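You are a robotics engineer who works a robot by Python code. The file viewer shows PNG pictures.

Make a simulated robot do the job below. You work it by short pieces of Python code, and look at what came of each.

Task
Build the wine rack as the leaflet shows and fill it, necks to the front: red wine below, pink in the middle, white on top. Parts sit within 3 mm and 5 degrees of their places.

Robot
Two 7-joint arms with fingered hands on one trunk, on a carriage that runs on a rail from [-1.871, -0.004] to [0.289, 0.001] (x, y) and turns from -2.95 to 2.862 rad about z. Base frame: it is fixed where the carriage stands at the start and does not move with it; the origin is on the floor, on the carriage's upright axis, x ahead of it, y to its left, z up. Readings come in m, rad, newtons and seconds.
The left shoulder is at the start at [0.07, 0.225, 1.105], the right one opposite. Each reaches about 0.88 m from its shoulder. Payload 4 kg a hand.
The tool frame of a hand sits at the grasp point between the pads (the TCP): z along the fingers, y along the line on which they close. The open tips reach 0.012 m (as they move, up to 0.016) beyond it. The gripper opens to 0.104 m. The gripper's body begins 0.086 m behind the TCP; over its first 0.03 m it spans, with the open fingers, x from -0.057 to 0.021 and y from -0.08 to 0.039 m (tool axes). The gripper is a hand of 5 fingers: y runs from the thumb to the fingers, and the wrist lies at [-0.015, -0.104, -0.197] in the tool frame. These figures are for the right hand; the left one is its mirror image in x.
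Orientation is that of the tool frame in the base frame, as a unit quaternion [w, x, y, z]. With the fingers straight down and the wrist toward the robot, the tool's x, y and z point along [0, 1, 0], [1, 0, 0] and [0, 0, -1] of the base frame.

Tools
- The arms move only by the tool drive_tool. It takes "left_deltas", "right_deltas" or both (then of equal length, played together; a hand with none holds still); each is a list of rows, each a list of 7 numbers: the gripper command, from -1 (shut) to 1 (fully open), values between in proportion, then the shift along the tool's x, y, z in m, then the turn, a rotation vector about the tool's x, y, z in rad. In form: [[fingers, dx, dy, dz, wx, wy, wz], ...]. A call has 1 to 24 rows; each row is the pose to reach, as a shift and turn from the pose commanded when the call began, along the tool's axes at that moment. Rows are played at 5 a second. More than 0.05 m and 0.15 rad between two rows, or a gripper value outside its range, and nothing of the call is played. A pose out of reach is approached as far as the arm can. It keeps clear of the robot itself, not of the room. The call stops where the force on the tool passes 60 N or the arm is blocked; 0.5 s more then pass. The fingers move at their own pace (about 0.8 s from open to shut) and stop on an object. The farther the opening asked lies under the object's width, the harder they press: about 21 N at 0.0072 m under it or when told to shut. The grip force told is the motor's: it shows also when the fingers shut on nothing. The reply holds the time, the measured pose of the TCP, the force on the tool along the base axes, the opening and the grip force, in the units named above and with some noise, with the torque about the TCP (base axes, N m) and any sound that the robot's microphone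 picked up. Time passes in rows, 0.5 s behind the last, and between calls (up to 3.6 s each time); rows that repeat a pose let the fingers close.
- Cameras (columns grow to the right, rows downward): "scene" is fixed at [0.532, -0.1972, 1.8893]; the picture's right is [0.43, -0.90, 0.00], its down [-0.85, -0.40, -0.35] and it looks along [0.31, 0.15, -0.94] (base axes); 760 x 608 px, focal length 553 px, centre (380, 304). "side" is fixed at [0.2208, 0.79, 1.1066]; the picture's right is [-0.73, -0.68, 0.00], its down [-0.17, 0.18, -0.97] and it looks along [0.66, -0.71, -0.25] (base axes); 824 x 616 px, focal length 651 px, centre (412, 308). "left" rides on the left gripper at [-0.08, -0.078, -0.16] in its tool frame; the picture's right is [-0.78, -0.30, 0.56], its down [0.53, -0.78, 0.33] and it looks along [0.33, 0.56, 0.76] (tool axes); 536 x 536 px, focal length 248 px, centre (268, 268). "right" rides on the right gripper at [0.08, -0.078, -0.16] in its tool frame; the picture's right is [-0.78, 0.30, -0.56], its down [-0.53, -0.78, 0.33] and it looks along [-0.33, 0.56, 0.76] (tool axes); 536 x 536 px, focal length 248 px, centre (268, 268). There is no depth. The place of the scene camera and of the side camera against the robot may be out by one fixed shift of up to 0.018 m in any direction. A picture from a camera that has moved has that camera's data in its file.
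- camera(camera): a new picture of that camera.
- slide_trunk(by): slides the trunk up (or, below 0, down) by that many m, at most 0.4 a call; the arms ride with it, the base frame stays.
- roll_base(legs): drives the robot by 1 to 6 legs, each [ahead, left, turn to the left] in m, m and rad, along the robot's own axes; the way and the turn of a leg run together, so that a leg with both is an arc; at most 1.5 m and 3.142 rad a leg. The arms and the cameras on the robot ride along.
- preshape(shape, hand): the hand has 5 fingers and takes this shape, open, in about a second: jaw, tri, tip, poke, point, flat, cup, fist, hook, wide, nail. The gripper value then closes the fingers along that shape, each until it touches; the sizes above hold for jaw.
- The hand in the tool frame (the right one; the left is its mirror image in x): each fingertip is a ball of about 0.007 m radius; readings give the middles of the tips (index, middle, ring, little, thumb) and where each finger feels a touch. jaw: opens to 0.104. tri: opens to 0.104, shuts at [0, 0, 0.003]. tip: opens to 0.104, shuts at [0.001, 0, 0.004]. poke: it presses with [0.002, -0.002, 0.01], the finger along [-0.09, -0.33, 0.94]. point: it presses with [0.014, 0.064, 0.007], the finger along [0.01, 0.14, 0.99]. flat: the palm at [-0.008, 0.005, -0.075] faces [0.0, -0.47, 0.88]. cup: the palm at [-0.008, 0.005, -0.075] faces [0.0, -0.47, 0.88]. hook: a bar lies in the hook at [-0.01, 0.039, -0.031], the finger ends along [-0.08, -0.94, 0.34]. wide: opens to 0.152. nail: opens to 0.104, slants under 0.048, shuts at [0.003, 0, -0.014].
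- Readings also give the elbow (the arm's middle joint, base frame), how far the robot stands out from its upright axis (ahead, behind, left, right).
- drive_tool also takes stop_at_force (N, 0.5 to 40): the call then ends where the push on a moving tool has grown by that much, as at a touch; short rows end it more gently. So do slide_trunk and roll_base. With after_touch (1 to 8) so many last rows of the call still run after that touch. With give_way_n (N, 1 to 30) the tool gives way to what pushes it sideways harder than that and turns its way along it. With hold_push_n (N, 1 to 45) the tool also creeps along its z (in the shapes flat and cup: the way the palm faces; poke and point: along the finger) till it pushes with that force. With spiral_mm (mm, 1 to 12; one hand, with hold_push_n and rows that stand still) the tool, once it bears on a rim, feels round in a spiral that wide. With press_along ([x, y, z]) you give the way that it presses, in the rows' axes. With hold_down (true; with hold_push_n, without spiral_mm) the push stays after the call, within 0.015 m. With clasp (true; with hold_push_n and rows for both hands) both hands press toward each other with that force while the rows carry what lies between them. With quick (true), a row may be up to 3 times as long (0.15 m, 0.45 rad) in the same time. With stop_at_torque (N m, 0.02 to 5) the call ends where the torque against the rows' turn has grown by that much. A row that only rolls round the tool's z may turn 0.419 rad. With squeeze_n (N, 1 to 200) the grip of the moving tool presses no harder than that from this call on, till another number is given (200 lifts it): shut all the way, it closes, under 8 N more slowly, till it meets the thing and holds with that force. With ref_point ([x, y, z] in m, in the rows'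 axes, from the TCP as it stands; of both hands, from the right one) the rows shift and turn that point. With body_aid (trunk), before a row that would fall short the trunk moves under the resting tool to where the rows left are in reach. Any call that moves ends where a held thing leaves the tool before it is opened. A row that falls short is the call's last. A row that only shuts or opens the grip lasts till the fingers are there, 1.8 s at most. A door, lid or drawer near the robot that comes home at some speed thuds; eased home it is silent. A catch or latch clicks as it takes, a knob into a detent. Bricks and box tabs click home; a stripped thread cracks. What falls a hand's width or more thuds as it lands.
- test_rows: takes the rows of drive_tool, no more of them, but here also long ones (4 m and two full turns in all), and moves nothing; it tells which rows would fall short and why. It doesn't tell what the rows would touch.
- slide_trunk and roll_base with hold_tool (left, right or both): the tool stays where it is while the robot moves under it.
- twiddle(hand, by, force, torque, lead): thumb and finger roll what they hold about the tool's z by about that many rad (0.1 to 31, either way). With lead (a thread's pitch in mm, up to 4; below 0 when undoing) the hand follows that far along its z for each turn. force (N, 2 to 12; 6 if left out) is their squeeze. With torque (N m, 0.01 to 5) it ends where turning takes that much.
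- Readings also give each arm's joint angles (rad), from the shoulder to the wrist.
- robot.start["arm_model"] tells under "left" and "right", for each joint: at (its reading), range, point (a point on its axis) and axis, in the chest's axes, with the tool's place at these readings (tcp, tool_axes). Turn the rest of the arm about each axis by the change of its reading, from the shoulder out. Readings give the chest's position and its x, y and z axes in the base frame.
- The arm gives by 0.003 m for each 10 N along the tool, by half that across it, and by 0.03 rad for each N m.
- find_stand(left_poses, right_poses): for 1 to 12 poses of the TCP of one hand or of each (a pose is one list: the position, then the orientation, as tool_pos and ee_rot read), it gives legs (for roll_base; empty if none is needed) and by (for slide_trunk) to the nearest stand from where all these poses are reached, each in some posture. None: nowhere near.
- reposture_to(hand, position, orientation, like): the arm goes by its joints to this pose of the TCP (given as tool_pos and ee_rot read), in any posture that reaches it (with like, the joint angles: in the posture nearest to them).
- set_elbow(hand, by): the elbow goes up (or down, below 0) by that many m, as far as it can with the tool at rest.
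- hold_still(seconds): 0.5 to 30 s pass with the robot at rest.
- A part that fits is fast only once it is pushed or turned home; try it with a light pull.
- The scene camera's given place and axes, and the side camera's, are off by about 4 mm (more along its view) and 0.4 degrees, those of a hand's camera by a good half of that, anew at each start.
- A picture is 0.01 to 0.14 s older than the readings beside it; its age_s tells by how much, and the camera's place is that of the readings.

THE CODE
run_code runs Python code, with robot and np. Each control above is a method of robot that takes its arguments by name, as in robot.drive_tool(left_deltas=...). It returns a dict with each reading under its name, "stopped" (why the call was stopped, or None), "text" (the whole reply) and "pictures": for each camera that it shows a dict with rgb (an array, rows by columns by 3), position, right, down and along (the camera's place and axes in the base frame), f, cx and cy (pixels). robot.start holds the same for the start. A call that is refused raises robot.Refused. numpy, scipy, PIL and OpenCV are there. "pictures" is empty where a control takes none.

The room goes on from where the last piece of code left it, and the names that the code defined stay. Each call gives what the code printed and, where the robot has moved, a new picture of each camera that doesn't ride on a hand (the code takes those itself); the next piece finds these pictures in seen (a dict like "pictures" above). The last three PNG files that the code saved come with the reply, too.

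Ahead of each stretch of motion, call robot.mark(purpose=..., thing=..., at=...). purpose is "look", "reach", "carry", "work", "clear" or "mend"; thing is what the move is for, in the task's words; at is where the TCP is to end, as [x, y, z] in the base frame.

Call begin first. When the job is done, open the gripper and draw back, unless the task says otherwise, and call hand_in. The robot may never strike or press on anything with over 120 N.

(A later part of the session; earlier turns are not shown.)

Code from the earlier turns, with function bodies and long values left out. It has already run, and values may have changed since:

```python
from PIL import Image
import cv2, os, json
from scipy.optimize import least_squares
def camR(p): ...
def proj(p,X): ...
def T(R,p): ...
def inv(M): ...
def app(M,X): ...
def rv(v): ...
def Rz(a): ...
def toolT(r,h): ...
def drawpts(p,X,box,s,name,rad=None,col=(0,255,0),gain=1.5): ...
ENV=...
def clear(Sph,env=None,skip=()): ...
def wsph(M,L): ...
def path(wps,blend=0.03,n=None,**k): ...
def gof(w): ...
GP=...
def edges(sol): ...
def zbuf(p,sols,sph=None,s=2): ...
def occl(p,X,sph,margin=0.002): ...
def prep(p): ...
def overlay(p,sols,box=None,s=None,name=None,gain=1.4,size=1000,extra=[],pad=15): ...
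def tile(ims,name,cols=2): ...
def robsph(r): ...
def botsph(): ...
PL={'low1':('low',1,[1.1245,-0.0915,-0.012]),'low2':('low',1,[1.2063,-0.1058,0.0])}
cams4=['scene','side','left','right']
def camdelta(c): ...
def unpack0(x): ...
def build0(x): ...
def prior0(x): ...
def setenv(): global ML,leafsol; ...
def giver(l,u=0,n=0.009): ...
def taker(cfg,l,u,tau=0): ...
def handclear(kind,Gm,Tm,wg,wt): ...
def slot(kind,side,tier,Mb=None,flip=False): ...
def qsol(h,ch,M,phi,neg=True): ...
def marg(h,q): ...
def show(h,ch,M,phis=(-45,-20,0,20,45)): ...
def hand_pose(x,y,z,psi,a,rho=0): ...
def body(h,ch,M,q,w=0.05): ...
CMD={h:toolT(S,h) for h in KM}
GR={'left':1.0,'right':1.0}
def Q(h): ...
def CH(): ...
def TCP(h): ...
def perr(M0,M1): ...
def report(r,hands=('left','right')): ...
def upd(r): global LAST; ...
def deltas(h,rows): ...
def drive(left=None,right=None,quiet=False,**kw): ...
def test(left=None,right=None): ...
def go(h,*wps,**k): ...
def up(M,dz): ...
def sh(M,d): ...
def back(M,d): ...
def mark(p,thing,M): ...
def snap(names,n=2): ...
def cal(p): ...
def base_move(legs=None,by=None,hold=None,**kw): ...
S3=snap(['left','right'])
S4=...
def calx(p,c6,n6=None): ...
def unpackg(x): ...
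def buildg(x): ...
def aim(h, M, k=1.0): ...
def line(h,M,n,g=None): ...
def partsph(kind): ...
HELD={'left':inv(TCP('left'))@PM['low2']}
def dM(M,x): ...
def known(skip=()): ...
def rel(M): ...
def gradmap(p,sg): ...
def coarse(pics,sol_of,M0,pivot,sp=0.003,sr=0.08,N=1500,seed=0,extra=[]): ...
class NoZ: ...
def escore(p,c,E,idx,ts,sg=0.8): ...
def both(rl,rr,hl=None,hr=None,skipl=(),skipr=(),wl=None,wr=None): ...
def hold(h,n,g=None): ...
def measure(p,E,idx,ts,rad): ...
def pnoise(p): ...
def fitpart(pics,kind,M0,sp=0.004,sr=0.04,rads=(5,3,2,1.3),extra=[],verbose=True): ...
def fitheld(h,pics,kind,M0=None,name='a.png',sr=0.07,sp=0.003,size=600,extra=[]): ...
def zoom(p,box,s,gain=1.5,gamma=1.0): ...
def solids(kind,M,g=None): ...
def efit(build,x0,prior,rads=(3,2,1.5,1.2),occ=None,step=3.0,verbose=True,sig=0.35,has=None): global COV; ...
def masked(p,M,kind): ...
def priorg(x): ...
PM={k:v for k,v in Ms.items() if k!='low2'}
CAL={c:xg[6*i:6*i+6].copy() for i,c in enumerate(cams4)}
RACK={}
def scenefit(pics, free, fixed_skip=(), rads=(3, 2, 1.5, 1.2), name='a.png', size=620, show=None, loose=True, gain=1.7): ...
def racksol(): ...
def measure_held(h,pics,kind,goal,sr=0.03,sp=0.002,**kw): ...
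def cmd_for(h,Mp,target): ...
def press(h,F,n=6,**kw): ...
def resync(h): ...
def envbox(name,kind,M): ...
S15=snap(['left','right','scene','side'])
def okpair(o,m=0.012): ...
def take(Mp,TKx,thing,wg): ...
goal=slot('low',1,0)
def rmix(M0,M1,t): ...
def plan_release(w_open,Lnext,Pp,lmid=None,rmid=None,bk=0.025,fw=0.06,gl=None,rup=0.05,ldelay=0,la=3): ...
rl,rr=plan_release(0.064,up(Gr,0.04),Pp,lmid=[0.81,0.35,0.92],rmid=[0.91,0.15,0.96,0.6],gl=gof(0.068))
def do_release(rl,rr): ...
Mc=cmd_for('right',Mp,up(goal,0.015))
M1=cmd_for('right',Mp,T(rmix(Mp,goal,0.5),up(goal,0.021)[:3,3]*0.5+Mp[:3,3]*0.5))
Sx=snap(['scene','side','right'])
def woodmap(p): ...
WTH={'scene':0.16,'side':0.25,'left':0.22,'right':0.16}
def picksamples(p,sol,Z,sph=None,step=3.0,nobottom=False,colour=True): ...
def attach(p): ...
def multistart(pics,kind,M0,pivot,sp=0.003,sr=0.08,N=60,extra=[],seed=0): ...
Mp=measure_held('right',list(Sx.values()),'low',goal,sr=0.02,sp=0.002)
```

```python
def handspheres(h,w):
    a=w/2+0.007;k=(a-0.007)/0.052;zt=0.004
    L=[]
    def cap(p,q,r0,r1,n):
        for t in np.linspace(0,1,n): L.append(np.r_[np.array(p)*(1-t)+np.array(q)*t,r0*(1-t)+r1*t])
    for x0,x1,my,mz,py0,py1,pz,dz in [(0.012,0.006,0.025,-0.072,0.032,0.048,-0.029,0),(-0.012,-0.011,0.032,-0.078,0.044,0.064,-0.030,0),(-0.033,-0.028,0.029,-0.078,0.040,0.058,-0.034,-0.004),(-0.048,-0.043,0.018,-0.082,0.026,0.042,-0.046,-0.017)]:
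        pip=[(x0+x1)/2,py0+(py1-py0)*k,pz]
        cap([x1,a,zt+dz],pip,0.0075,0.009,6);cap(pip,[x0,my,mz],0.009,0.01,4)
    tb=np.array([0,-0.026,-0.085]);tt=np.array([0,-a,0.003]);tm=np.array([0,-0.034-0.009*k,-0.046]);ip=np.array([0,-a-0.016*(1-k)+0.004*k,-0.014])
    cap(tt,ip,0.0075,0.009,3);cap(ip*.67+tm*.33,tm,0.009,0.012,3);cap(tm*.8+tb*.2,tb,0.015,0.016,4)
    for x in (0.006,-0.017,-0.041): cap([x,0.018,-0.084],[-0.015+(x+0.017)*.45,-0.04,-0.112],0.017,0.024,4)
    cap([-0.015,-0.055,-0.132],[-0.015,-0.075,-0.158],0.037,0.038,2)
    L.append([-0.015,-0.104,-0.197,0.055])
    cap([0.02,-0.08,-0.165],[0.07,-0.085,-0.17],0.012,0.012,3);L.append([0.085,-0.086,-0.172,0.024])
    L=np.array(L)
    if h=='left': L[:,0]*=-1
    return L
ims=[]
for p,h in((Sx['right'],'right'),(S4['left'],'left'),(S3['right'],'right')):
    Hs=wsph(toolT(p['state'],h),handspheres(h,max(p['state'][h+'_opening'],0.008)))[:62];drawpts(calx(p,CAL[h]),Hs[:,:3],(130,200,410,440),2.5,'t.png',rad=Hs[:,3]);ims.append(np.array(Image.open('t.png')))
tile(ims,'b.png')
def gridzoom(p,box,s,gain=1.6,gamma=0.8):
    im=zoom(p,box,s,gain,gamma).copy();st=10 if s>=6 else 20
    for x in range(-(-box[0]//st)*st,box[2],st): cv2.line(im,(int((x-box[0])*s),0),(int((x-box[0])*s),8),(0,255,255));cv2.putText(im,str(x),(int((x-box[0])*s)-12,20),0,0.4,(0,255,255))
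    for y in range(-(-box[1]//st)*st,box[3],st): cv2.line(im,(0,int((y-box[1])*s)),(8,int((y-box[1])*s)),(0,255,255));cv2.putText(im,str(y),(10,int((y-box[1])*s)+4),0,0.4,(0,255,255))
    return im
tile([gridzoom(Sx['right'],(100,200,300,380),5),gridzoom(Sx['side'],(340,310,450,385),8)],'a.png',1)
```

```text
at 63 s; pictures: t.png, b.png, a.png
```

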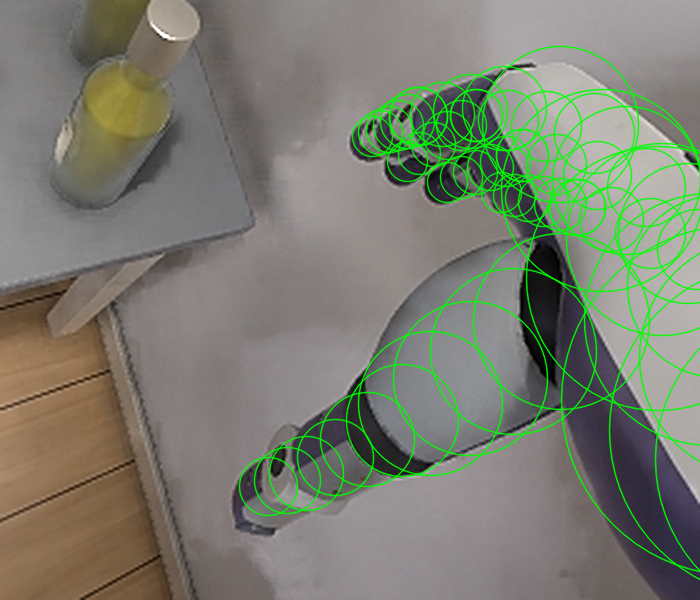

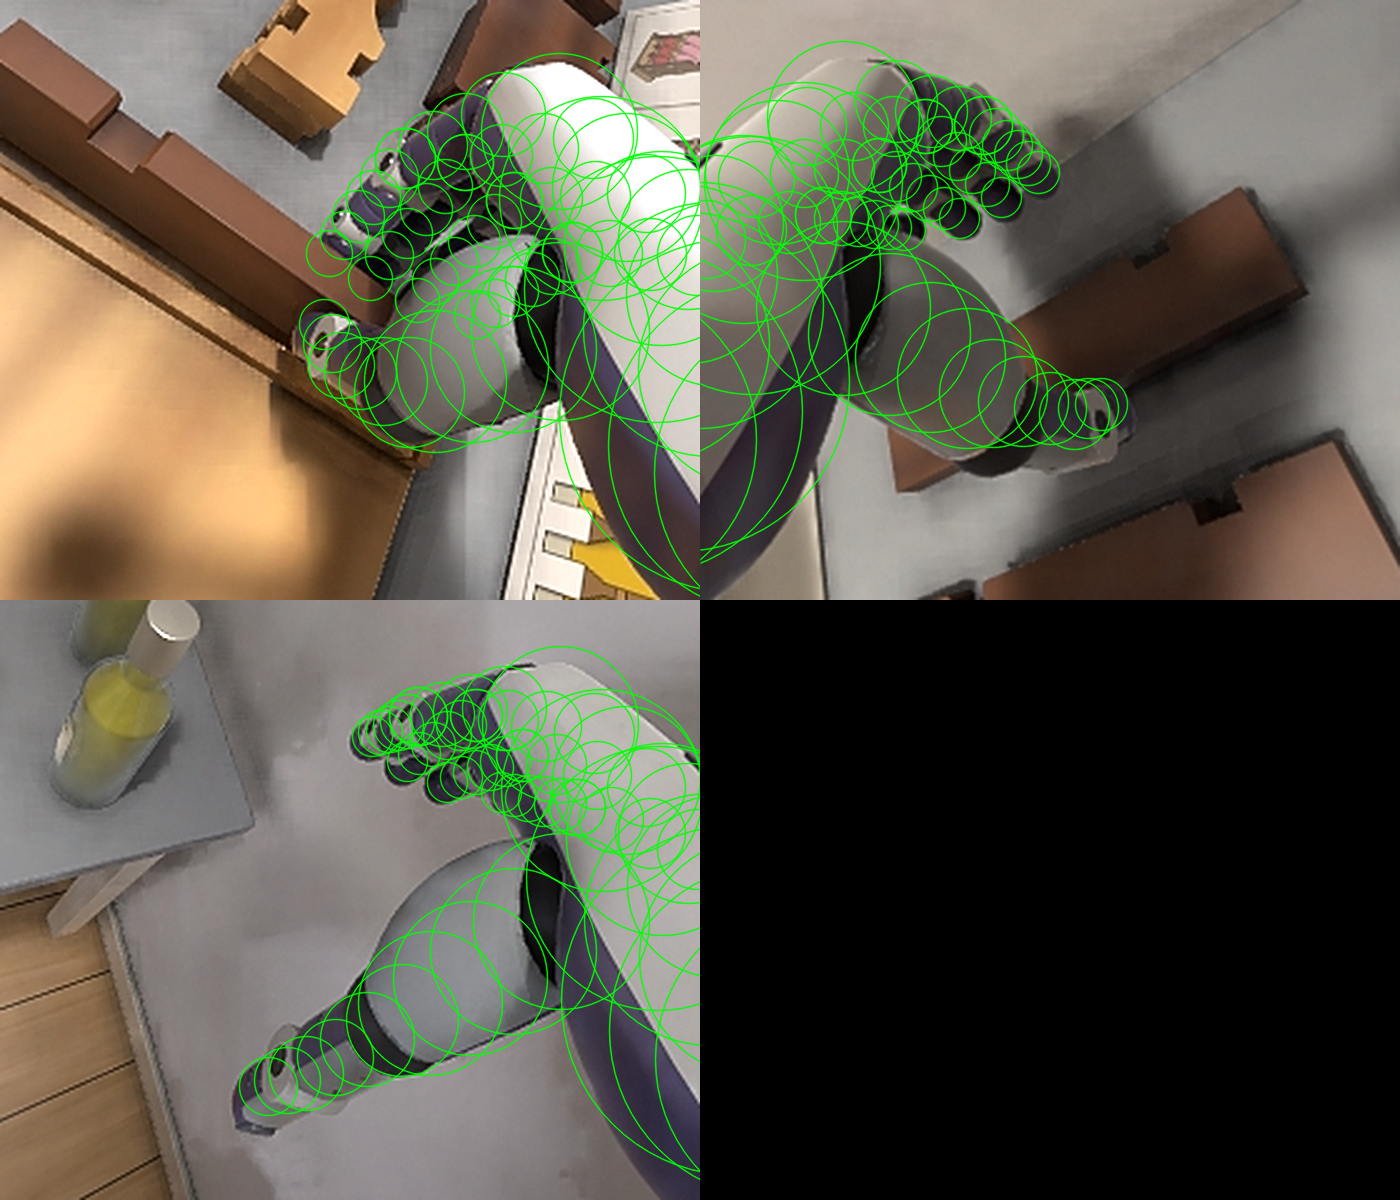

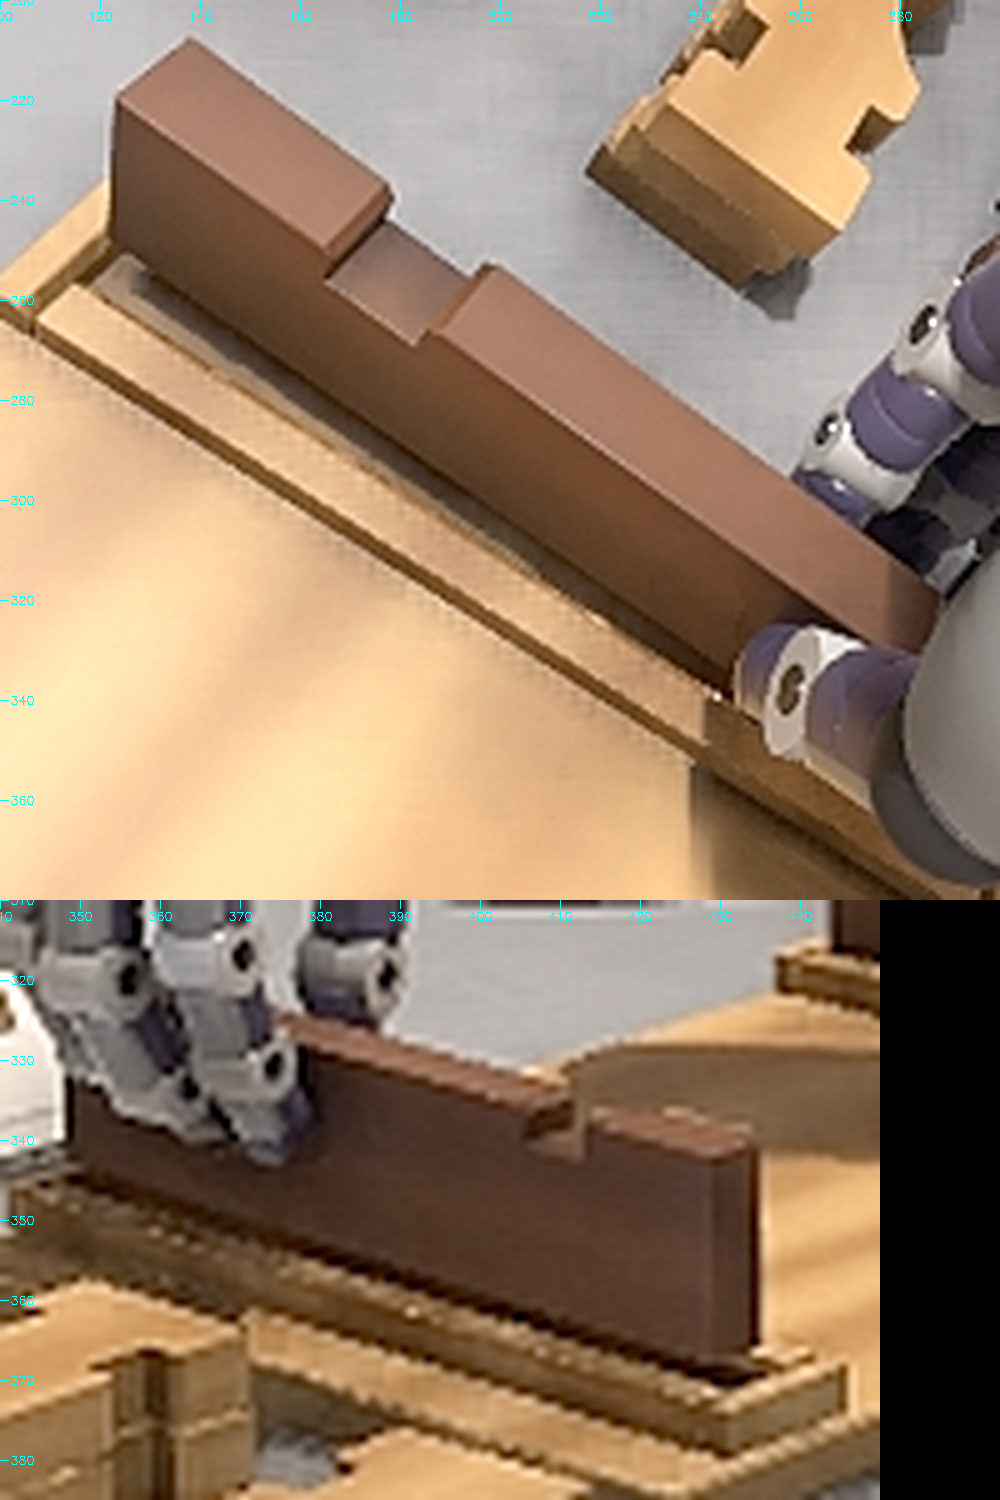

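```python
def pnp(obs,M0,sp=0.01,sr=0.15):
    def res(x): return np.r_[np.concatenate([(proj(calx(p,CAL[p['name']]),app(dM(M0,x),Xl))[0]-uv)/0.5 for p,Xl,uv in obs]),x[:3]/sp,x[3:]/sr]
    s=least_squares(res,np.zeros(6),x_scale=[1e-3]*3+[1e-2]*3);print('pnp res',np.round(s.fun[:-6]*0.5,1));return dM(M0,s.x)
Lh,Hh,th_=GP['lowL']/2,GP['lowH']/2,GP['t']/2
for p in Sx.values(): p.pop('sph',None)
M1=pnp([(Sx['right'],[-Lh,Hh,-th_],(138,207.4)),(Sx['right'],[-Lh,Hh,th_],(123.2,219.6)),(Sx['right'],[-Lh,-Hh,th_],(122.2,247.6)),(Sx['right'],[-.0573,Hh-.008,th_],(165.2,256.2)),(Sx['right'],[-.0425,Hh-.008,th_],(183.2,269.2)),
 (Sx['side'],[-Lh,Hh,-th_],(428.9,342.5)),(Sx['side'],[-Lh,Hh,th_],(434.9,340.5)),(Sx['side'],[-Lh,-Hh,-th_],(428.9,368.3))],up(goal,0.015));print(rel(inv(goal)@M1))
(Mp,),cs=scenefit(list(Sx.values()),[('low',M1,0.003,0.02)],rads=(2,1.5,1.2,1.2));print(rel(inv(goal)@Mp));HELD['right']=inv(TCP('right'))@Mp
def staticmask(p,c,sol):
    m=np.zeros(p['rgb'].shape[:2],np.float32)
    if not sol: return m
    E=edges(sol)[0];idx,ts=picksamples(c,sol,zbuf(c,sol),None,0.7,colour=False)
    if len(idx): u=proj(c,E[idx,0]+(E[idx,1]-E[idx,0])*ts[:,None]).astype(int);m[u[:,1],u[:,0]]=1
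    return np.clip(cv2.GaussianBlur(m,(0,0),0.7)*2.0,0,1)
def multistart(pics,kind,M0,pivot,sp=0.003,sr=0.08,N=60,extra=[],seed=0):
    rng=np.random.default_rng(seed);ps=[attach(p) for p in pics];cs=[calx(p,CAL[p['name']]) for p in ps];sol=solids(kind,M0);E0,N0,_=edges(sol)
    sm=[(p,c)+picksamples(c,sol,zbuf(c,sol+extra),np.c_[p['sph'][:,:3],np.where(p['sph'][:,3]>.04,p['sph'][:,3]*.75,p['sph'][:,3]+0.001)],4.0,colour=False)+(staticmask(p,c,extra),) for p,c in zip(ps,cs)];sm=[s for s in sm if len(s[2])>3];sg0=np.r_[np.ones(3)*sp,np.ones(3)*sr];out=[]
    def smp(im,u): u=(u-.5).astype(np.float32);return cv2.remap(im,u[None,:,0],u[None,:,1],cv2.INTER_LINEAR)[0]
    for k in range(N):
        x=rng.normal(size=6)*sg0*(k>0)
        for rad in(8,7,6,5,4,3,2,1.5):
            R=rv(x[3:]);E=(E0-pivot)@R.T+pivot+x[:3];Hs=np.diag(1/sg0**2);b=x/sg0**2;wd=[]
            for p,c,idx,ts,sk in sm:
                uv,nr,w=measure(c,E,idx,ts,rad);Y=E[idx,0]+(E[idx,1]-E[idx,0])*ts[:,None];Rc=camR(c);Yc=(Y-c['position'])@Rc.T;u0=proj(c,Y);r=((u0-uv)*nr).sum(1)
                o=np.sign(((proj(c,Y+1e-4*N0[idx].sum(1)@R.T)-u0)*nr).sum(1))[:,None];th=WTH[p['name']]
                w=w*(smp(woodmap(p),uv-o*nr*2.0)>th)*(1-0.8*smp(sk,uv));wd.append((smp(woodmap(p),u0-o*nr*2.0)>th)*(1-0.6*smp(sk,u0)))
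                g=np.c_[nr,-(nr*Yc[:,:2]).sum(1)/Yc[:,2]]*(c['f']/Yc[:,2:])@Rc;J=np.c_[g,np.cross(Y-pivot-x[:3],g)];w=w/(1+(r/(0.6*rad))**2)/0.5
                Hs+=J.T@(J*w[:,None]);b+=J.T@(w*r)
            x=x-np.linalg.solve(Hs,b)
        R=rv(x[3:]);E=(E0-pivot)@R.T+pivot+x[:3];v=[escore(s[0],s[1],E,s[2],s[3])*w for s,w in zip(sm,wd)];wt=np.array([len(a)**.5 for a in v]);sc=(np.array([a.mean() for a in v])*wt).sum()/wt.sum()-0.001*((x/sg0)**2).sum()
        out.append((sc,x))
    out.sort(key=lambda a:-a[0]);x=out[0][1];print('multi',np.round(x*1000,1),np.round([o[0] for o in out[:N:max(1,N//8)]],2));R=rv(x[3:])
    return T(R@M0[:3,:3],R@(M0[:3,3]-pivot)+pivot+x[:3])
for d in([0,0,0,0,0,0],[.003,-.002,-.003,.05,.03,-.05],[-.002,.003,.003,-.05,-.05,.08]):
    M1=multistart(list(Sx.values()),'low',dM(Mp,np.array(d)),TCP('right')[:3,3],0.003,0.06,N=80,extra=racksol());print(rel(inv(goal)@M1))
```

```text
pnp res [ 0.2  0.  -0.3  0.1 -0.2  0.  -0.2 -0.1  0.2 -0.1 -0.4 -0.1 -0.  -0.2 -0.4  0.3]
[ 1.5 15.  -3.4 -0.4 -1.1 -0. ]
fit: [(711, 0.12), (1154, 0.2), (1098, 0.16)]
  obj 0 low moved [-1.1 -1.1  0.2 -6.5  5.1 -6.8] sd [0.2 0.1 0.2 3.3 3.5 2. ]
  pic shifts [[0.0, -0.1, 0.2, -0.0, -0.0, 0.1], [-0.2, 0.1, 0.1, -0.2, 0.1, -0.0], [-1.3, -0.0, -0.1, -0.4, 0.7, -1.9]]
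[ 0.4 15.2 -2.4 -0.8 -1.5 -0.3]
multi [   1.5   -0.1   -0.8 -125.4   12.6   12. ] [0.74 0.73 0.73 0.73 0.73 0.73 0.73 0.45]
[ 1.8 15.2 -0.5 -8.  -0.9 -1. ]
multi [  -2.1    4.2    2.3 -176.   -15.2   63.5] [0.74 0.74 0.74 0.73 0.73 0.73 0.59 0.51]
[ 1.9 15.2 -0.5 -8.  -0.9 -0.9]
multi [  3.6  -6.2  -4.6 -72.2  54.7 -68.6] [0.72 0.71 0.71 0.71 0.71 0.66 0.54 0.43]
[ 1.7 15.1 -0.7 -7.7 -0.7 -0.8]
at 63 s; pictures: a.png
```

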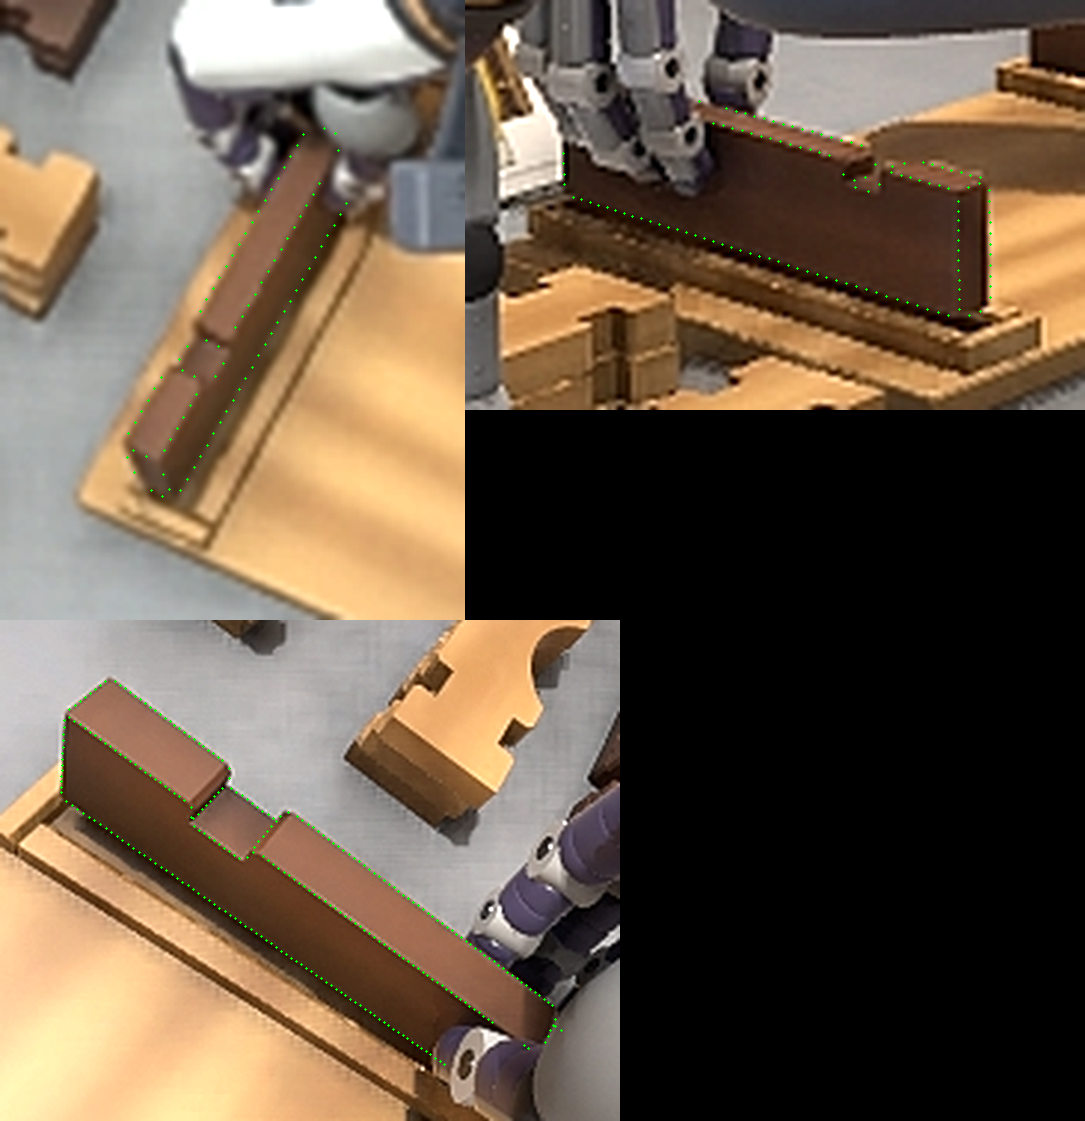

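```python
def insert(h,Mp,goal,z_align,F=7,over=0.004,thing=''):
    mark('work',thing,goal@inv(HELD[h]));C0=CMD[h]
    Ma=cmd_for(h,Mp,up(goal,z_align));Mc=cmd_for(h,Mp,up(goal,-over));n=int(np.ceil((z_align+over)/0.004))
    rows=path([(C0,-1),(Ma,-1)],n=2 if np.linalg.norm(Ma[:3,3]-C0[:3,3])<0.012 else 3,a=0,b=1)+path([(Ma,-1),(Mc,-1)],n=n,a=1,b=0)
    z0=TCP(h)[2,3];r=drive(**{h:rows},stop_at_force=F);print('went down %.1f of %.1f'%((z0-TCP(h)[2,3])*1000,(C0[2,3]-Mc[2,3]-over)*1000));return r
r=insert('right',Mp,up(goal,0.0007),0.0135,thing='second low side board into its groove')
Sx=snap(['scene','side','right'])
(Mp,),cs=scenefit(list(Sx.values()),[('low',TCP('right')@HELD['right'],0.003,0.02)],rads=(3,2,1.5,1.2));print(rel(inv(goal)@Mp))
```

```text
t 64.4 stopped: None | base [0.2867, -0.0005, 0.038] z 1.1041
  * right_touch : [[0.0049, 0.005, 0.004], [-0.0105, 0.0037, 0.004], [-0.0257, 0.001, 0.0002], [-0.0406, -0.0006, -0.0123], [-0.0013, -0.0091, 0.0018]]
  * right joints allow a turn about the tool's z of : [2.443, 0.0]
  right [0.9215, 0.1188, 0.8037] err [1.2 1.2 3.6 1.6 1.8 6.3] F [-0.8, 1.5, 5.4] Tq [0.0, -0.02, 0.04] open 0.0057 grip 21.3 
     q [ 1.35 -0.16 -1.33  0.38  1.88 -1.3  -1.24] elb [0.6875, -0.1357, 1.0406] sw -18
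went down 15.0 of 14.3
fit: [(726, 0.12), (1139, 0.2), (959, 0.17)]
  obj 0 low moved [-0.1  0.5  1.   2.6  3.5 -4.2] sd [0.2 0.3 0.3 9.8 4.8 2.8]
  pic shifts [[0.1, -0.1, 0.1, -0.0, -0.0, 0.1], [-0.1, 0.1, 0.0, -0.1, 0.1, -0.0], [-0.9, 0.7, -0.1, 1.1, 1.6, -0.4]]
[ 0.3  0.9  0.4  0.3 -0.1 -0. ]
at 64 s; pictures: scene, side, a.png
```

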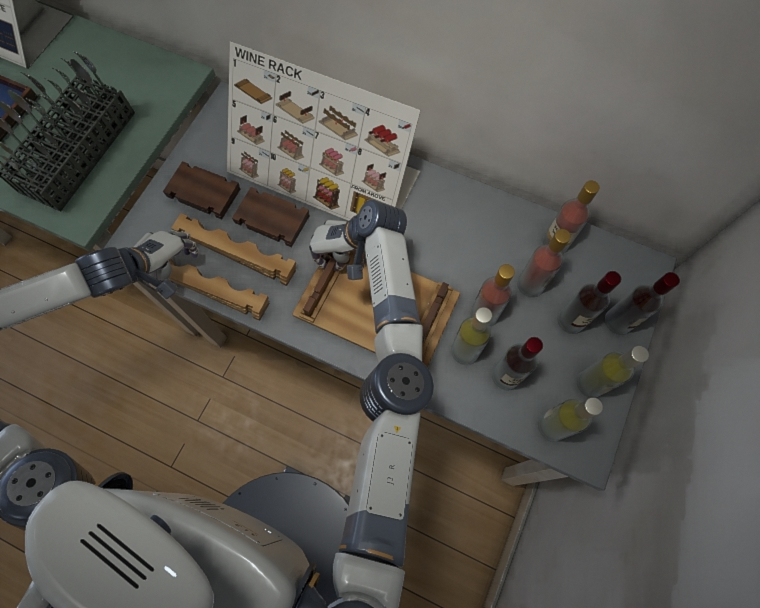

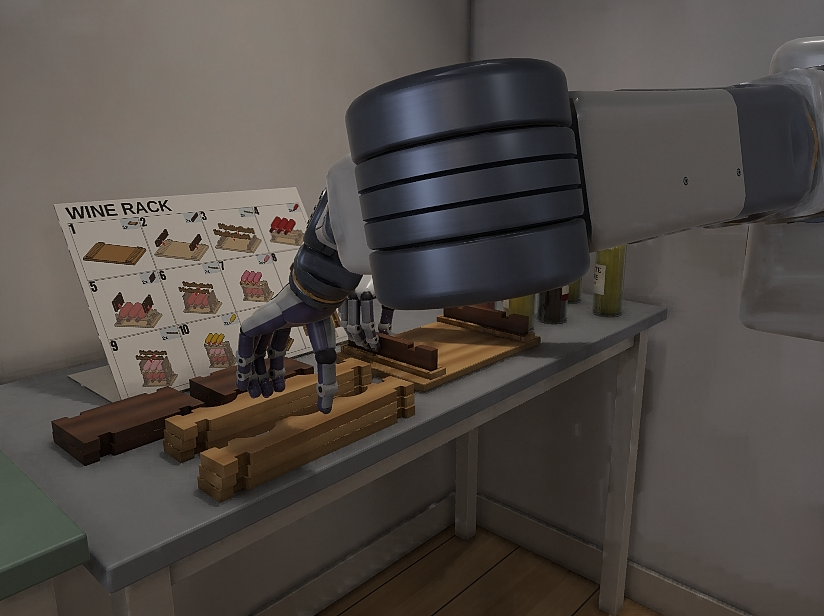

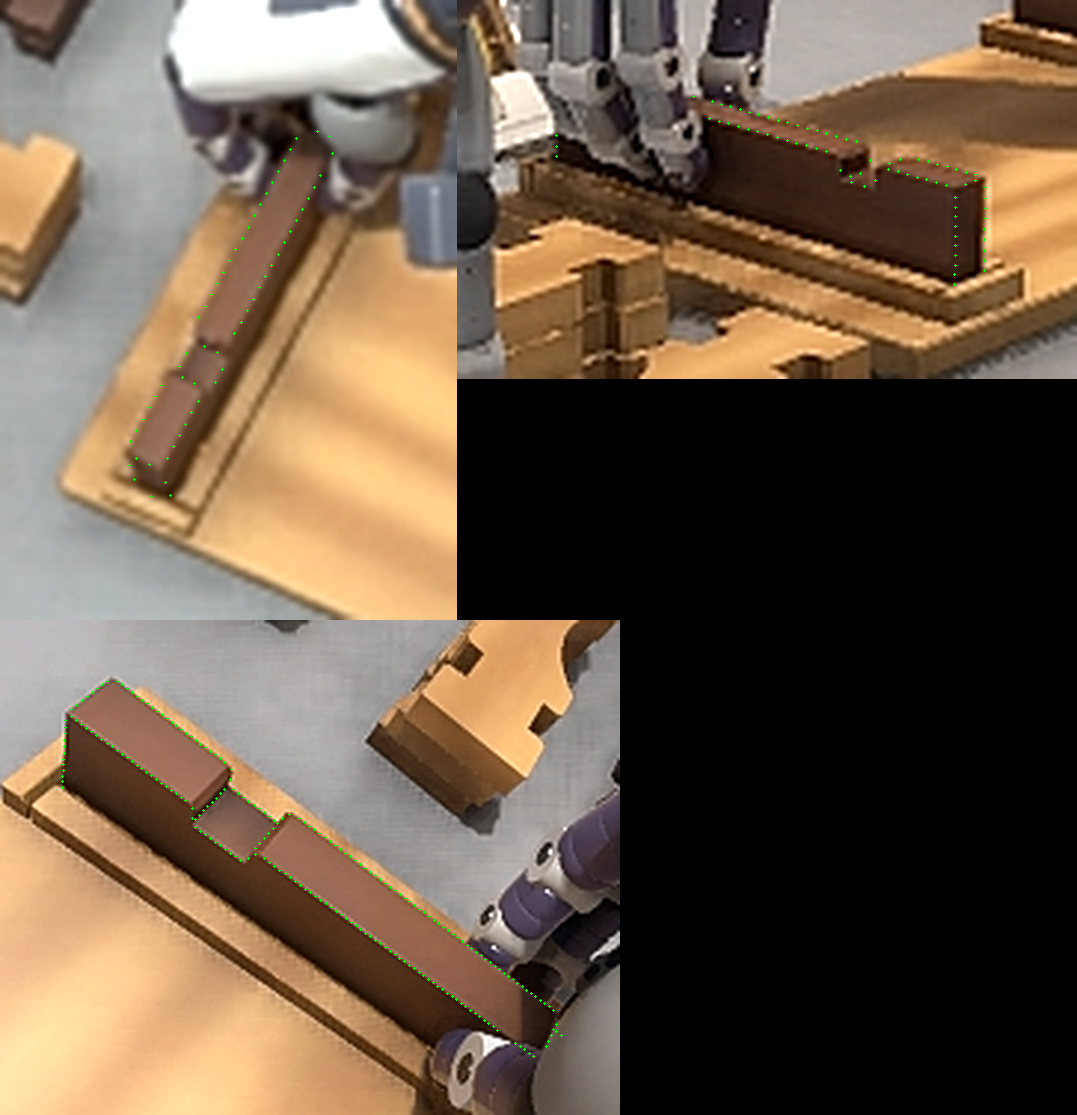

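```python
RACK['lowL']=('low',Mp);envbox('lowL','low',Mp);HELD.pop('right')
def anchor(pics,skip=()):
    # refine the pictures' poses on the fixed things; stored with the picture
    _,cs=scenefit_q(pics,[],fixed_skip=skip,name=None,rads=(3,2,1.3))
    return cs
def calp(p): return p['anch'] if 'anch' in p else calx(p,CAL[p['name']])
import io,contextlib
def scenefit_q(*a,**k):
    with contextlib.redirect_stdout(io.StringIO()): return scenefit(*a,**k)
def multistart(pics,kind,M0,pivot,sp=0.003,sr=(0.025,0.07,0.07),N=70,extra=[],seed=0,cs=None):
    rng=np.random.default_rng(seed);ps=[attach(p) for p in pics];cs=cs or [calx(p,CAL[p['name']]) for p in ps];sol=solids(kind,M0);E0,N0,_=edges(sol)
    sm=[(p,c)+picksamples(c,sol,zbuf(c,sol+extra),np.c_[p['sph'][:,:3],np.where(p['sph'][:,3]>.04,p['sph'][:,3]*.75,p['sph'][:,3]+0.001)],4.0,colour=False)+(staticmask(p,c,extra),) for p,c in zip(ps,cs)];sm=[s for s in sm if len(s[2])>3];out=[]
    R0=M0[:3,:3];Lc=np.zeros((6,6));Lc[:3,:3]=np.eye(3)*sp;Lc[3:,3:]=R0*(np.ones(3)*sr);Pi=np.linalg.inv(Lc@Lc.T)
    def smp(im,u): u=(u-.5).astype(np.float32);return cv2.remap(im,u[None,:,0],u[None,:,1],cv2.INTER_LINEAR)[0]
    for k in range(N):
        x=Lc@rng.normal(size=6)*(k>0)
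        for rad in((8,7,6,5,4,3,2,1.5) if k%2 else (4,3,3,2,2,1.5)):
            R=rv(x[3:]);E=(E0-pivot)@R.T+pivot+x[:3];Hs=Pi*4;b=4*Pi@x;wd=[]
            for p,c,idx,ts,sk in sm:
                uv,nr,w=measure(c,E,idx,ts,rad);Y=E[idx,0]+(E[idx,1]-E[idx,0])*ts[:,None];Rc=camR(c);Yc=(Y-c['position'])@Rc.T;u0=proj(c,Y);r=((u0-uv)*nr).sum(1)
                o=np.sign(((proj(c,Y+1e-4*N0[idx].sum(1)@R.T)-u0)*nr).sum(1))[:,None];th=WTH[p['name']]
                w=w*(smp(woodmap(p),uv-o*nr*2.0)>th)*(1-0.9*smp(sk,uv));wd.append((smp(woodmap(p),u0-o*nr*2.0)>th)*(1-0.7*smp(sk,u0)))
                g=np.c_[nr,-(nr*Yc[:,:2]).sum(1)/Yc[:,2]]*(c['f']/Yc[:,2:])@Rc;J=np.c_[g,np.cross(Y-pivot-x[:3],g)];w=w/(1+(r/(0.6*rad))**2)/0.5
                Hs=Hs+J.T@(J*w[:,None]);b=b+J.T@(w*r)
            x=x-np.linalg.solve(Hs,b)
        R=rv(x[3:]);E=(E0-pivot)@R.T+pivot+x[:3];v=[np.tanh(1.6*np.arctanh(np.minimum(escore(s[0],s[1],E,s[2],s[3]),0.999)))*w for s,w in zip(sm,wd)];wt=np.array([len(a)**.5 for a in v]);sc=(np.array([a.mean() for a in v])*wt).sum()/wt.sum()-0.003*x@Pi@x
        out.append((sc,x))
    out.sort(key=lambda a:-a[0]);x=out[0][1];print('multi',np.round(x*1000,1),np.round([o[0] for o in out[:N:max(1,N//8)]],2));R=rv(x[3:])
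    return T(R@M0[:3,:3],R@(M0[:3,3]-pivot)+pivot+x[:3])
def measure_held(h,pics,kind,goal,sr=(0.02,0.03,0.03),sp=0.002,**kw):
    M0=TCP(h)@HELD[h];cs=anchor([masked(p,M0,kind) for p in pics]);M1=multistart(pics,kind,M0,TCP(h)[:3,3],sp,sr,extra=racksol(),cs=cs)
    (Mp,),cs=scenefit(pics,[(kind,M1,0.003,0.02)],rads=(2.5,2,1.5,1.2),**kw);print('  in-hand change',rel(inv(M0)@Mp),' part vs goal',rel(inv(goal)@Mp));HELD[h]=inv(TCP(h))@Mp
    return Mp
GSH=T(Rz(np.radians(2.3)),[0.001,-0.003,0])   # how a part settles in the left fingers
def lift_off(Mnext,w_open,w_next,rise=0.06,via=[]):
    R0=CMD['right'];R1=up(TCP('right'),0.0);R1[:3,:3]=R0[:3,:3];R1[:2,3]=R0[:2,3];g=gof(w_open)
    return [(R1,g)]*3+path([(R1,g),(up(R1,rise),g)]+[(M,gof(w_next)) for M in via]+[(Mnext,gof(w_next))],blend=0.05,a=1)
TK3=taker(1,0.008,-0.002,0);H3=hand_pose(0.81,0.16,0.975,0.0,1.5,0.0)
Gr=PM['r1_3']@giver(-0.0345,0,0.0048)
Sl=snap(['left']);(Mr,),cs=scenefit([Sl['left'],Sx['side'],Sx['scene']],[('rail',PM['r1_3'],0.002,(0.002,0.002,0.01))],fixed_skip=('r1_3',),name='a.png',size=700)
print('rail rel. to left hand',rel(inv(calx(Sl['left'],CAL['left']) and TCP('left'))@Mr))
rr=lift_off(back(H3@TK3,0.10),0.04,0.044);Gc=aim('left',Gr,0.8);rl=line('left',Gc,4)+[(Gc,-1.0)]*6
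o=both(rl,rr,skipr=('lowL','rimL'),skipl=('r1_3',),wl=0.05)
```

```text
fit: [(1103, 0.21), (1206, 0.19), (739, 0.12)]
  obj 0 rail moved [ 0.1 -0.1  0.1  0.6  0.1 -0.4] sd [0.1 0.1 0.1 0.9 1.8 0.9]
  pic shifts [[-0.1, -0.7, 1.0, 0.7, -1.1, 0.5], [-0.0, 0.0, 0.2, -0.0, 0.2, -0.0], [0.1, -0.1, 0.1, -0.0, -0.0, 0.1]]
rail rel. to left hand [-32.9   4.1  47.   -0.2 179.9   0.3]
left n 18 err 0.0000 lim 0.45 | hand 0.004 r1_2 s40 r3 | arm 0.202 r1_3 s9 r3 | q [ 1.26  1.4  -1.58  2.03  0.86 -0.84  0.92] elb [0.41 0.56 1.08]
right n 18 err 0.0000 lim 0.26 | hand 0.019 base s10 r0 | arm 0.088 W1 s6 r5 | q [ 2.02 -0.04 -1.59  1.37  1.45 -1.55  1.44] elb [ 0.67 -0.18  1.25]
pair [0.222, 0.221, 0.221, 0.222, 0.224, 0.223, 0.217, 0.211, 0.207, 0.204, 0.202, 0.198, 0.19, 0.182, 0.177, 0.174, 0.173, 0.172]
test: ['every row is in reach']
at 64 s; pictures: scene, side, a.png
```

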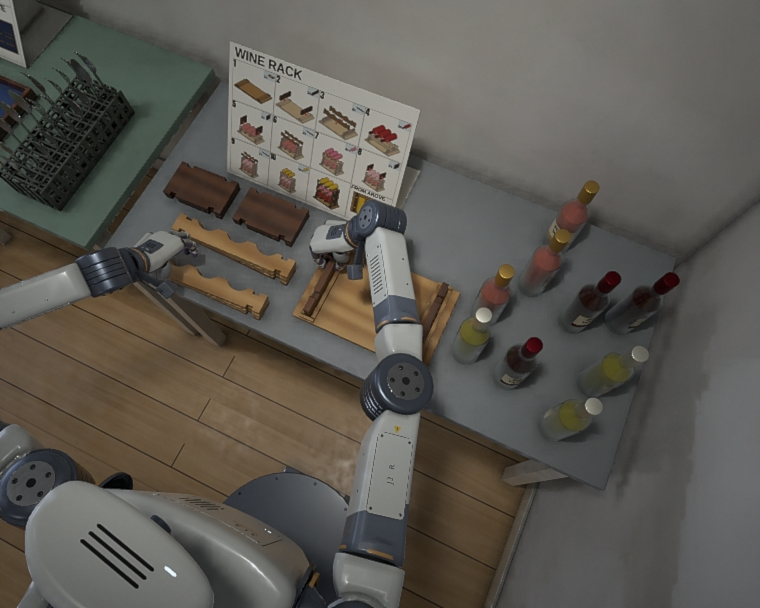

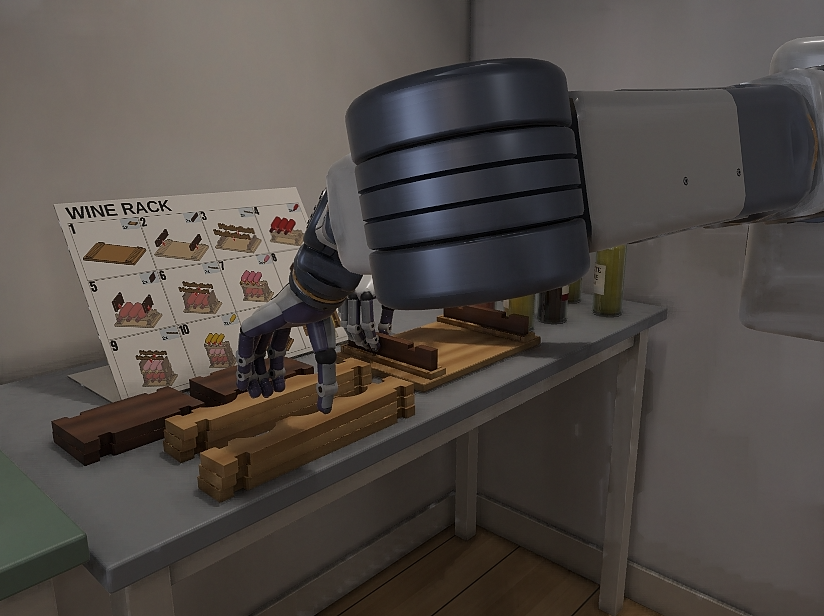

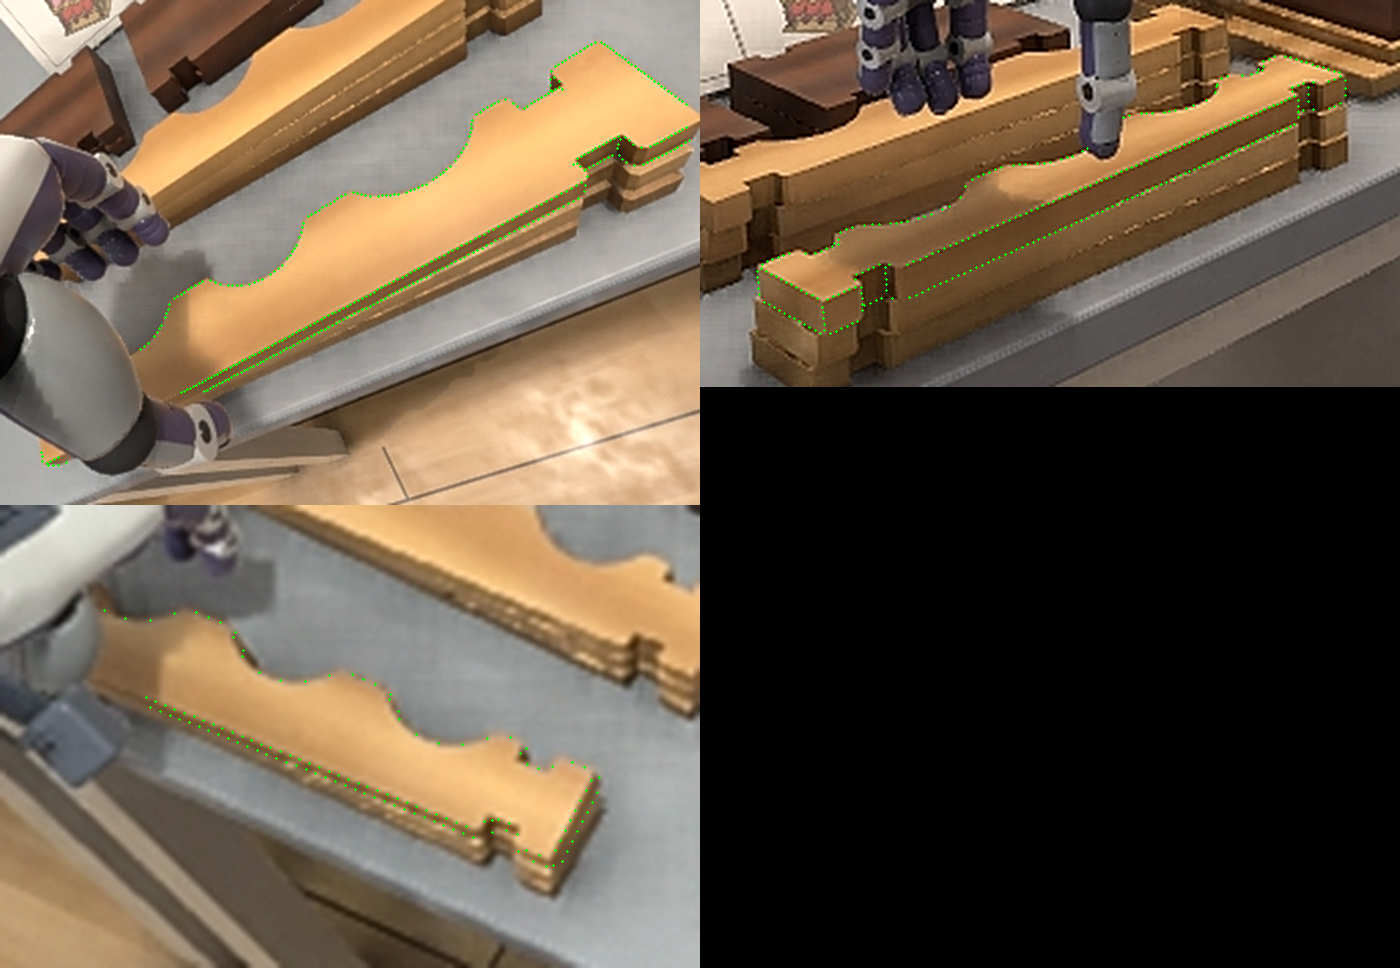

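```python
Gr=PM['r1_3']@giver(-0.0345,0.0025,0.0045);Gc=aim('left',Gr,0.8);rl=line('left',Gc,4)+[(Gc,-1.0)]*6
mark('reach','first rail',Gr)
r=drive(left=rl,right=rr);print(r['left_fingertips'])
Sx=snap(['left','side','scene','right']);tile([zoom(Sx['left'],(150,150,536,450),2.5),zoom(Sx['side'],(170,330,450,510),3)],'a.png',1)
```

```text
t 68.3 stopped: None | base [0.2868, -0.0005, 0.038] z 1.1045
  * left_touch : [[-0.006, 0.0202, 0.0045], [0.0093, 0.019, 0.0028], None, None, [0.0, -0.0222, 0.0029]]
  * left joints allow a turn about the tool's z of : [3.491, -2.269]
  * right joints allow a turn about the tool's z of : [0.698, -2.443]
  left [0.7758, 0.3883, 0.7961] err [-2.7 -0.9  1.   3.8 -3.6  3.7] F [0.2, 0.7, 0.4] Tq [0.03, 0.0, 0.04] open 0.0356 grip 14.1 
     q [ 1.24  1.4  -1.57  2.04  0.84 -0.85  0.93] elb [0.4101, 0.5619, 1.0763] sw 8
  right [0.8185, 0.1516, 1.0735] err [ 1.6 -0.4  0.7  1.6 -1.5  5.6] F [-0.8, 0.3, 0.4] Tq [-0.04, -0.01, -0.01] open 0.0441 grip 0.1 
     q [ 2.07 -0.04 -1.65  1.36  1.51 -1.5   1.44] elb [0.666, -0.1772, 1.2661] sw 22
[[-0.0067, 0.0238, 0.0034], [0.0099, 0.0234, 0.0028], [0.0262, 0.0176, 0.0002], [0.0413, 0.0391, -0.0099], [0.0, -0.0265, 0.0035]]
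at 68 s; pictures: scene, side, a.png
```

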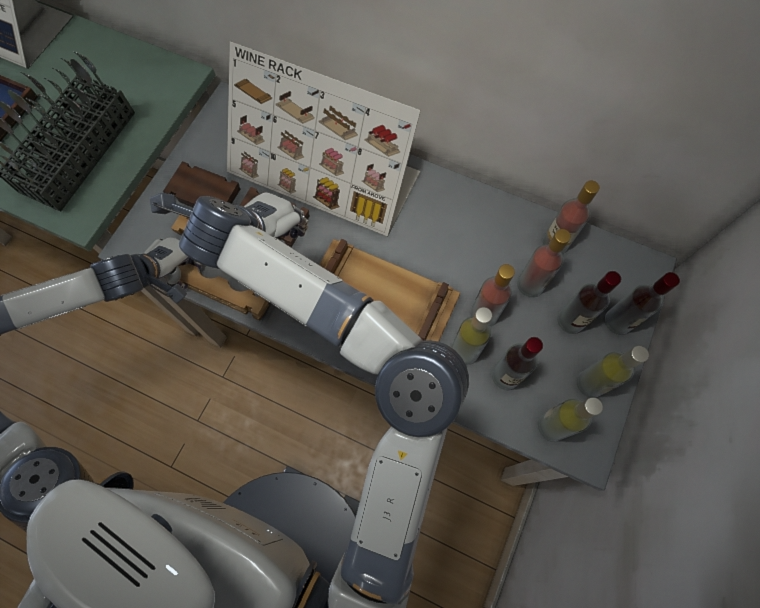

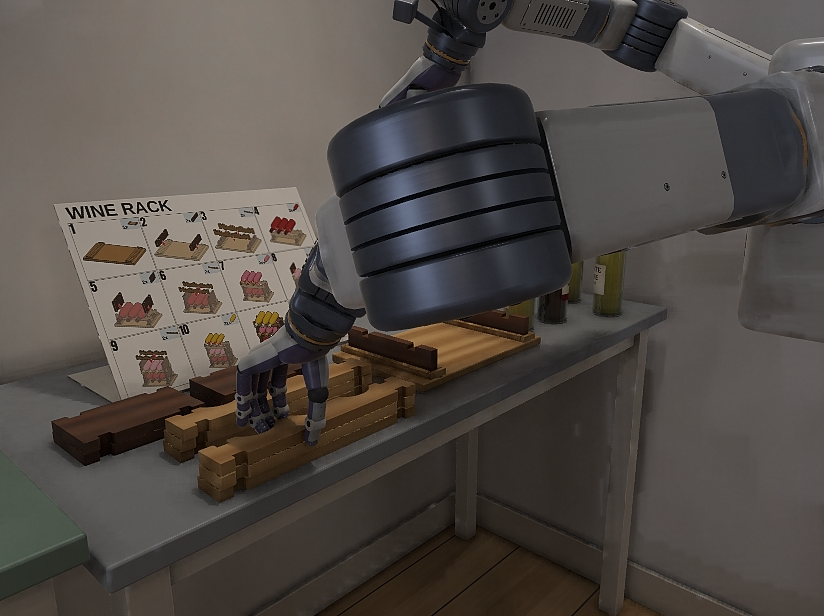

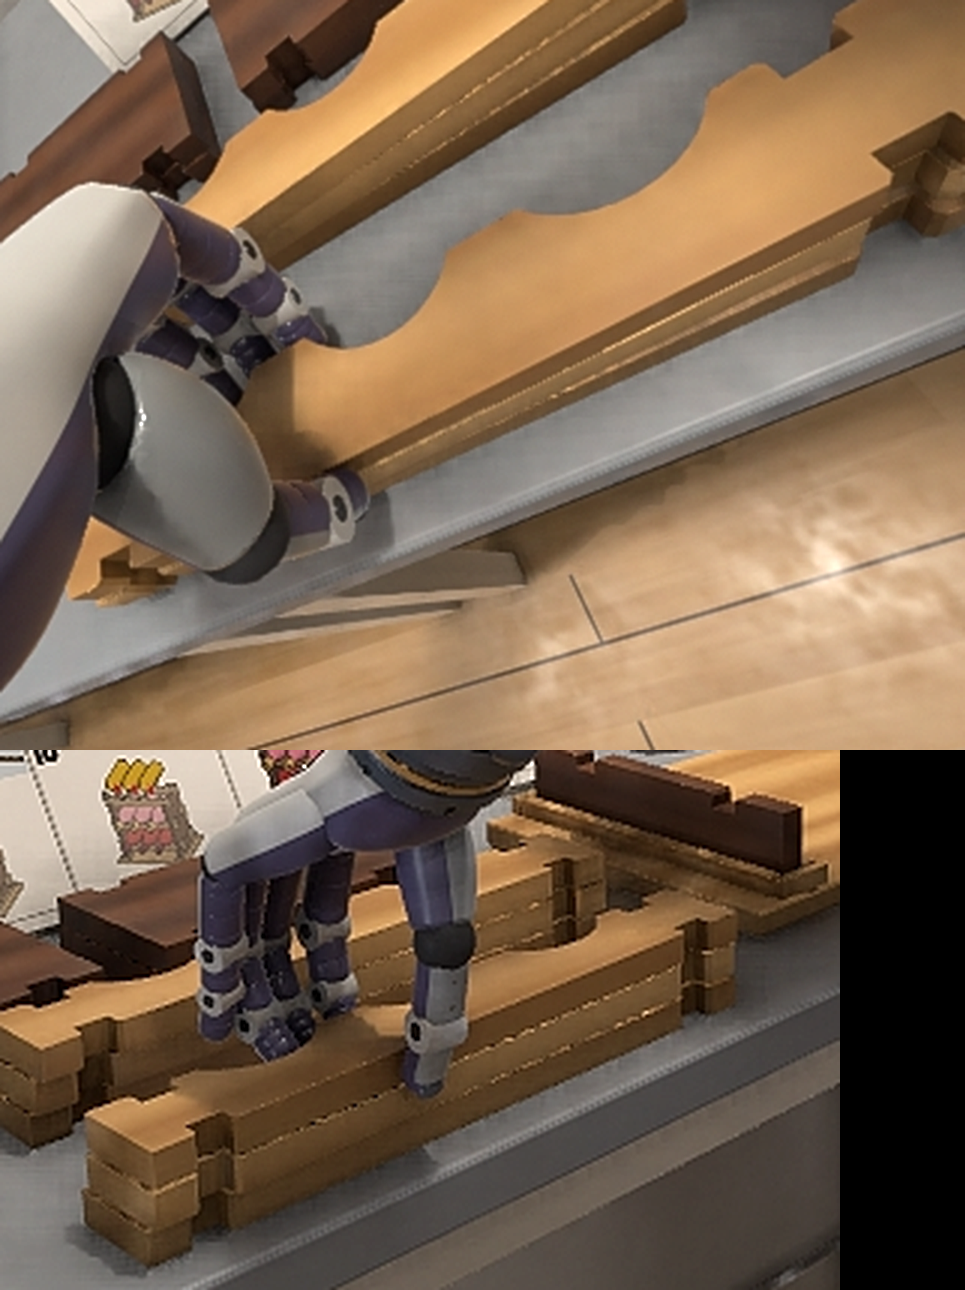

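```python
def plan_give(key,Hh,TKx,via=None,lift=0.06,nr=5,pre=0):
    kind=PL[key][0]
    if key in PM: HELD['left']=inv(TCP('left'))@PM.pop(key)@GSH2;ENV.pop(key)
    L0=CMD['left'];Gm=Hh@inv(HELD['left']);Tw=back(Hh@TKx,0.05+(0 if kind!='rail' else 0.012))
    wp=[(L0,-1),(up(L0,lift),-1)]+([] if via is None else [(T(rmix(L0,Gm,via[3]),via[:3]),-1)])+[(Gm,-1)]
    rl=hold('left',pre)+path(wp,blend=0.05,a=3);n=len(rl)
    rr=hold('right',n-nr)+path([(CMD['right'],GR['right']),(Tw,gof(0.044))],n=nr)
    return rl,rr,Gm
GSH2=T(Rz(np.radians(1.0)),[0,0,0])
rl,rr,Gm=plan_give('r1_3',H3,TK3)
o=both(rl,rr,hl='rail',wl=0.04);print([round(clear(a[1])[0],3) for a in o[0]])
```

```text
left n 15 err 0.0000 lim 0.08 | hand 0.009 r1_2 s70 r0 | arm 0.166 table s9 r14 | q [ 0.92  0.97 -1.64  2.21 -1.3  -1.48  1.91] elb [0.51 0.5  0.98]
right n 15 err 0.0000 lim 0.37 | hand 0.209 lowL s10 r14 | arm 0.244 W1 s4 r14 | q [ 2.02 -0.03 -1.69  1.44  1.46 -1.46  1.52] elb [ 0.67 -0.18  1.25]
pair [0.166, 0.157, 0.148, 0.146, 0.149, 0.154, 0.147, 0.136, 0.124, 0.111, 0.093, 0.069, 0.044, 0.028, 0.021]
test: ['every row is in reach']
[0.009, 0.03, 0.058, 0.07, 0.076, 0.073, 0.076, 0.083, 0.091, 0.1, 0.109, 0.119, 0.129, 0.136, 0.131]
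at 68 s; pictures: scene, side
```

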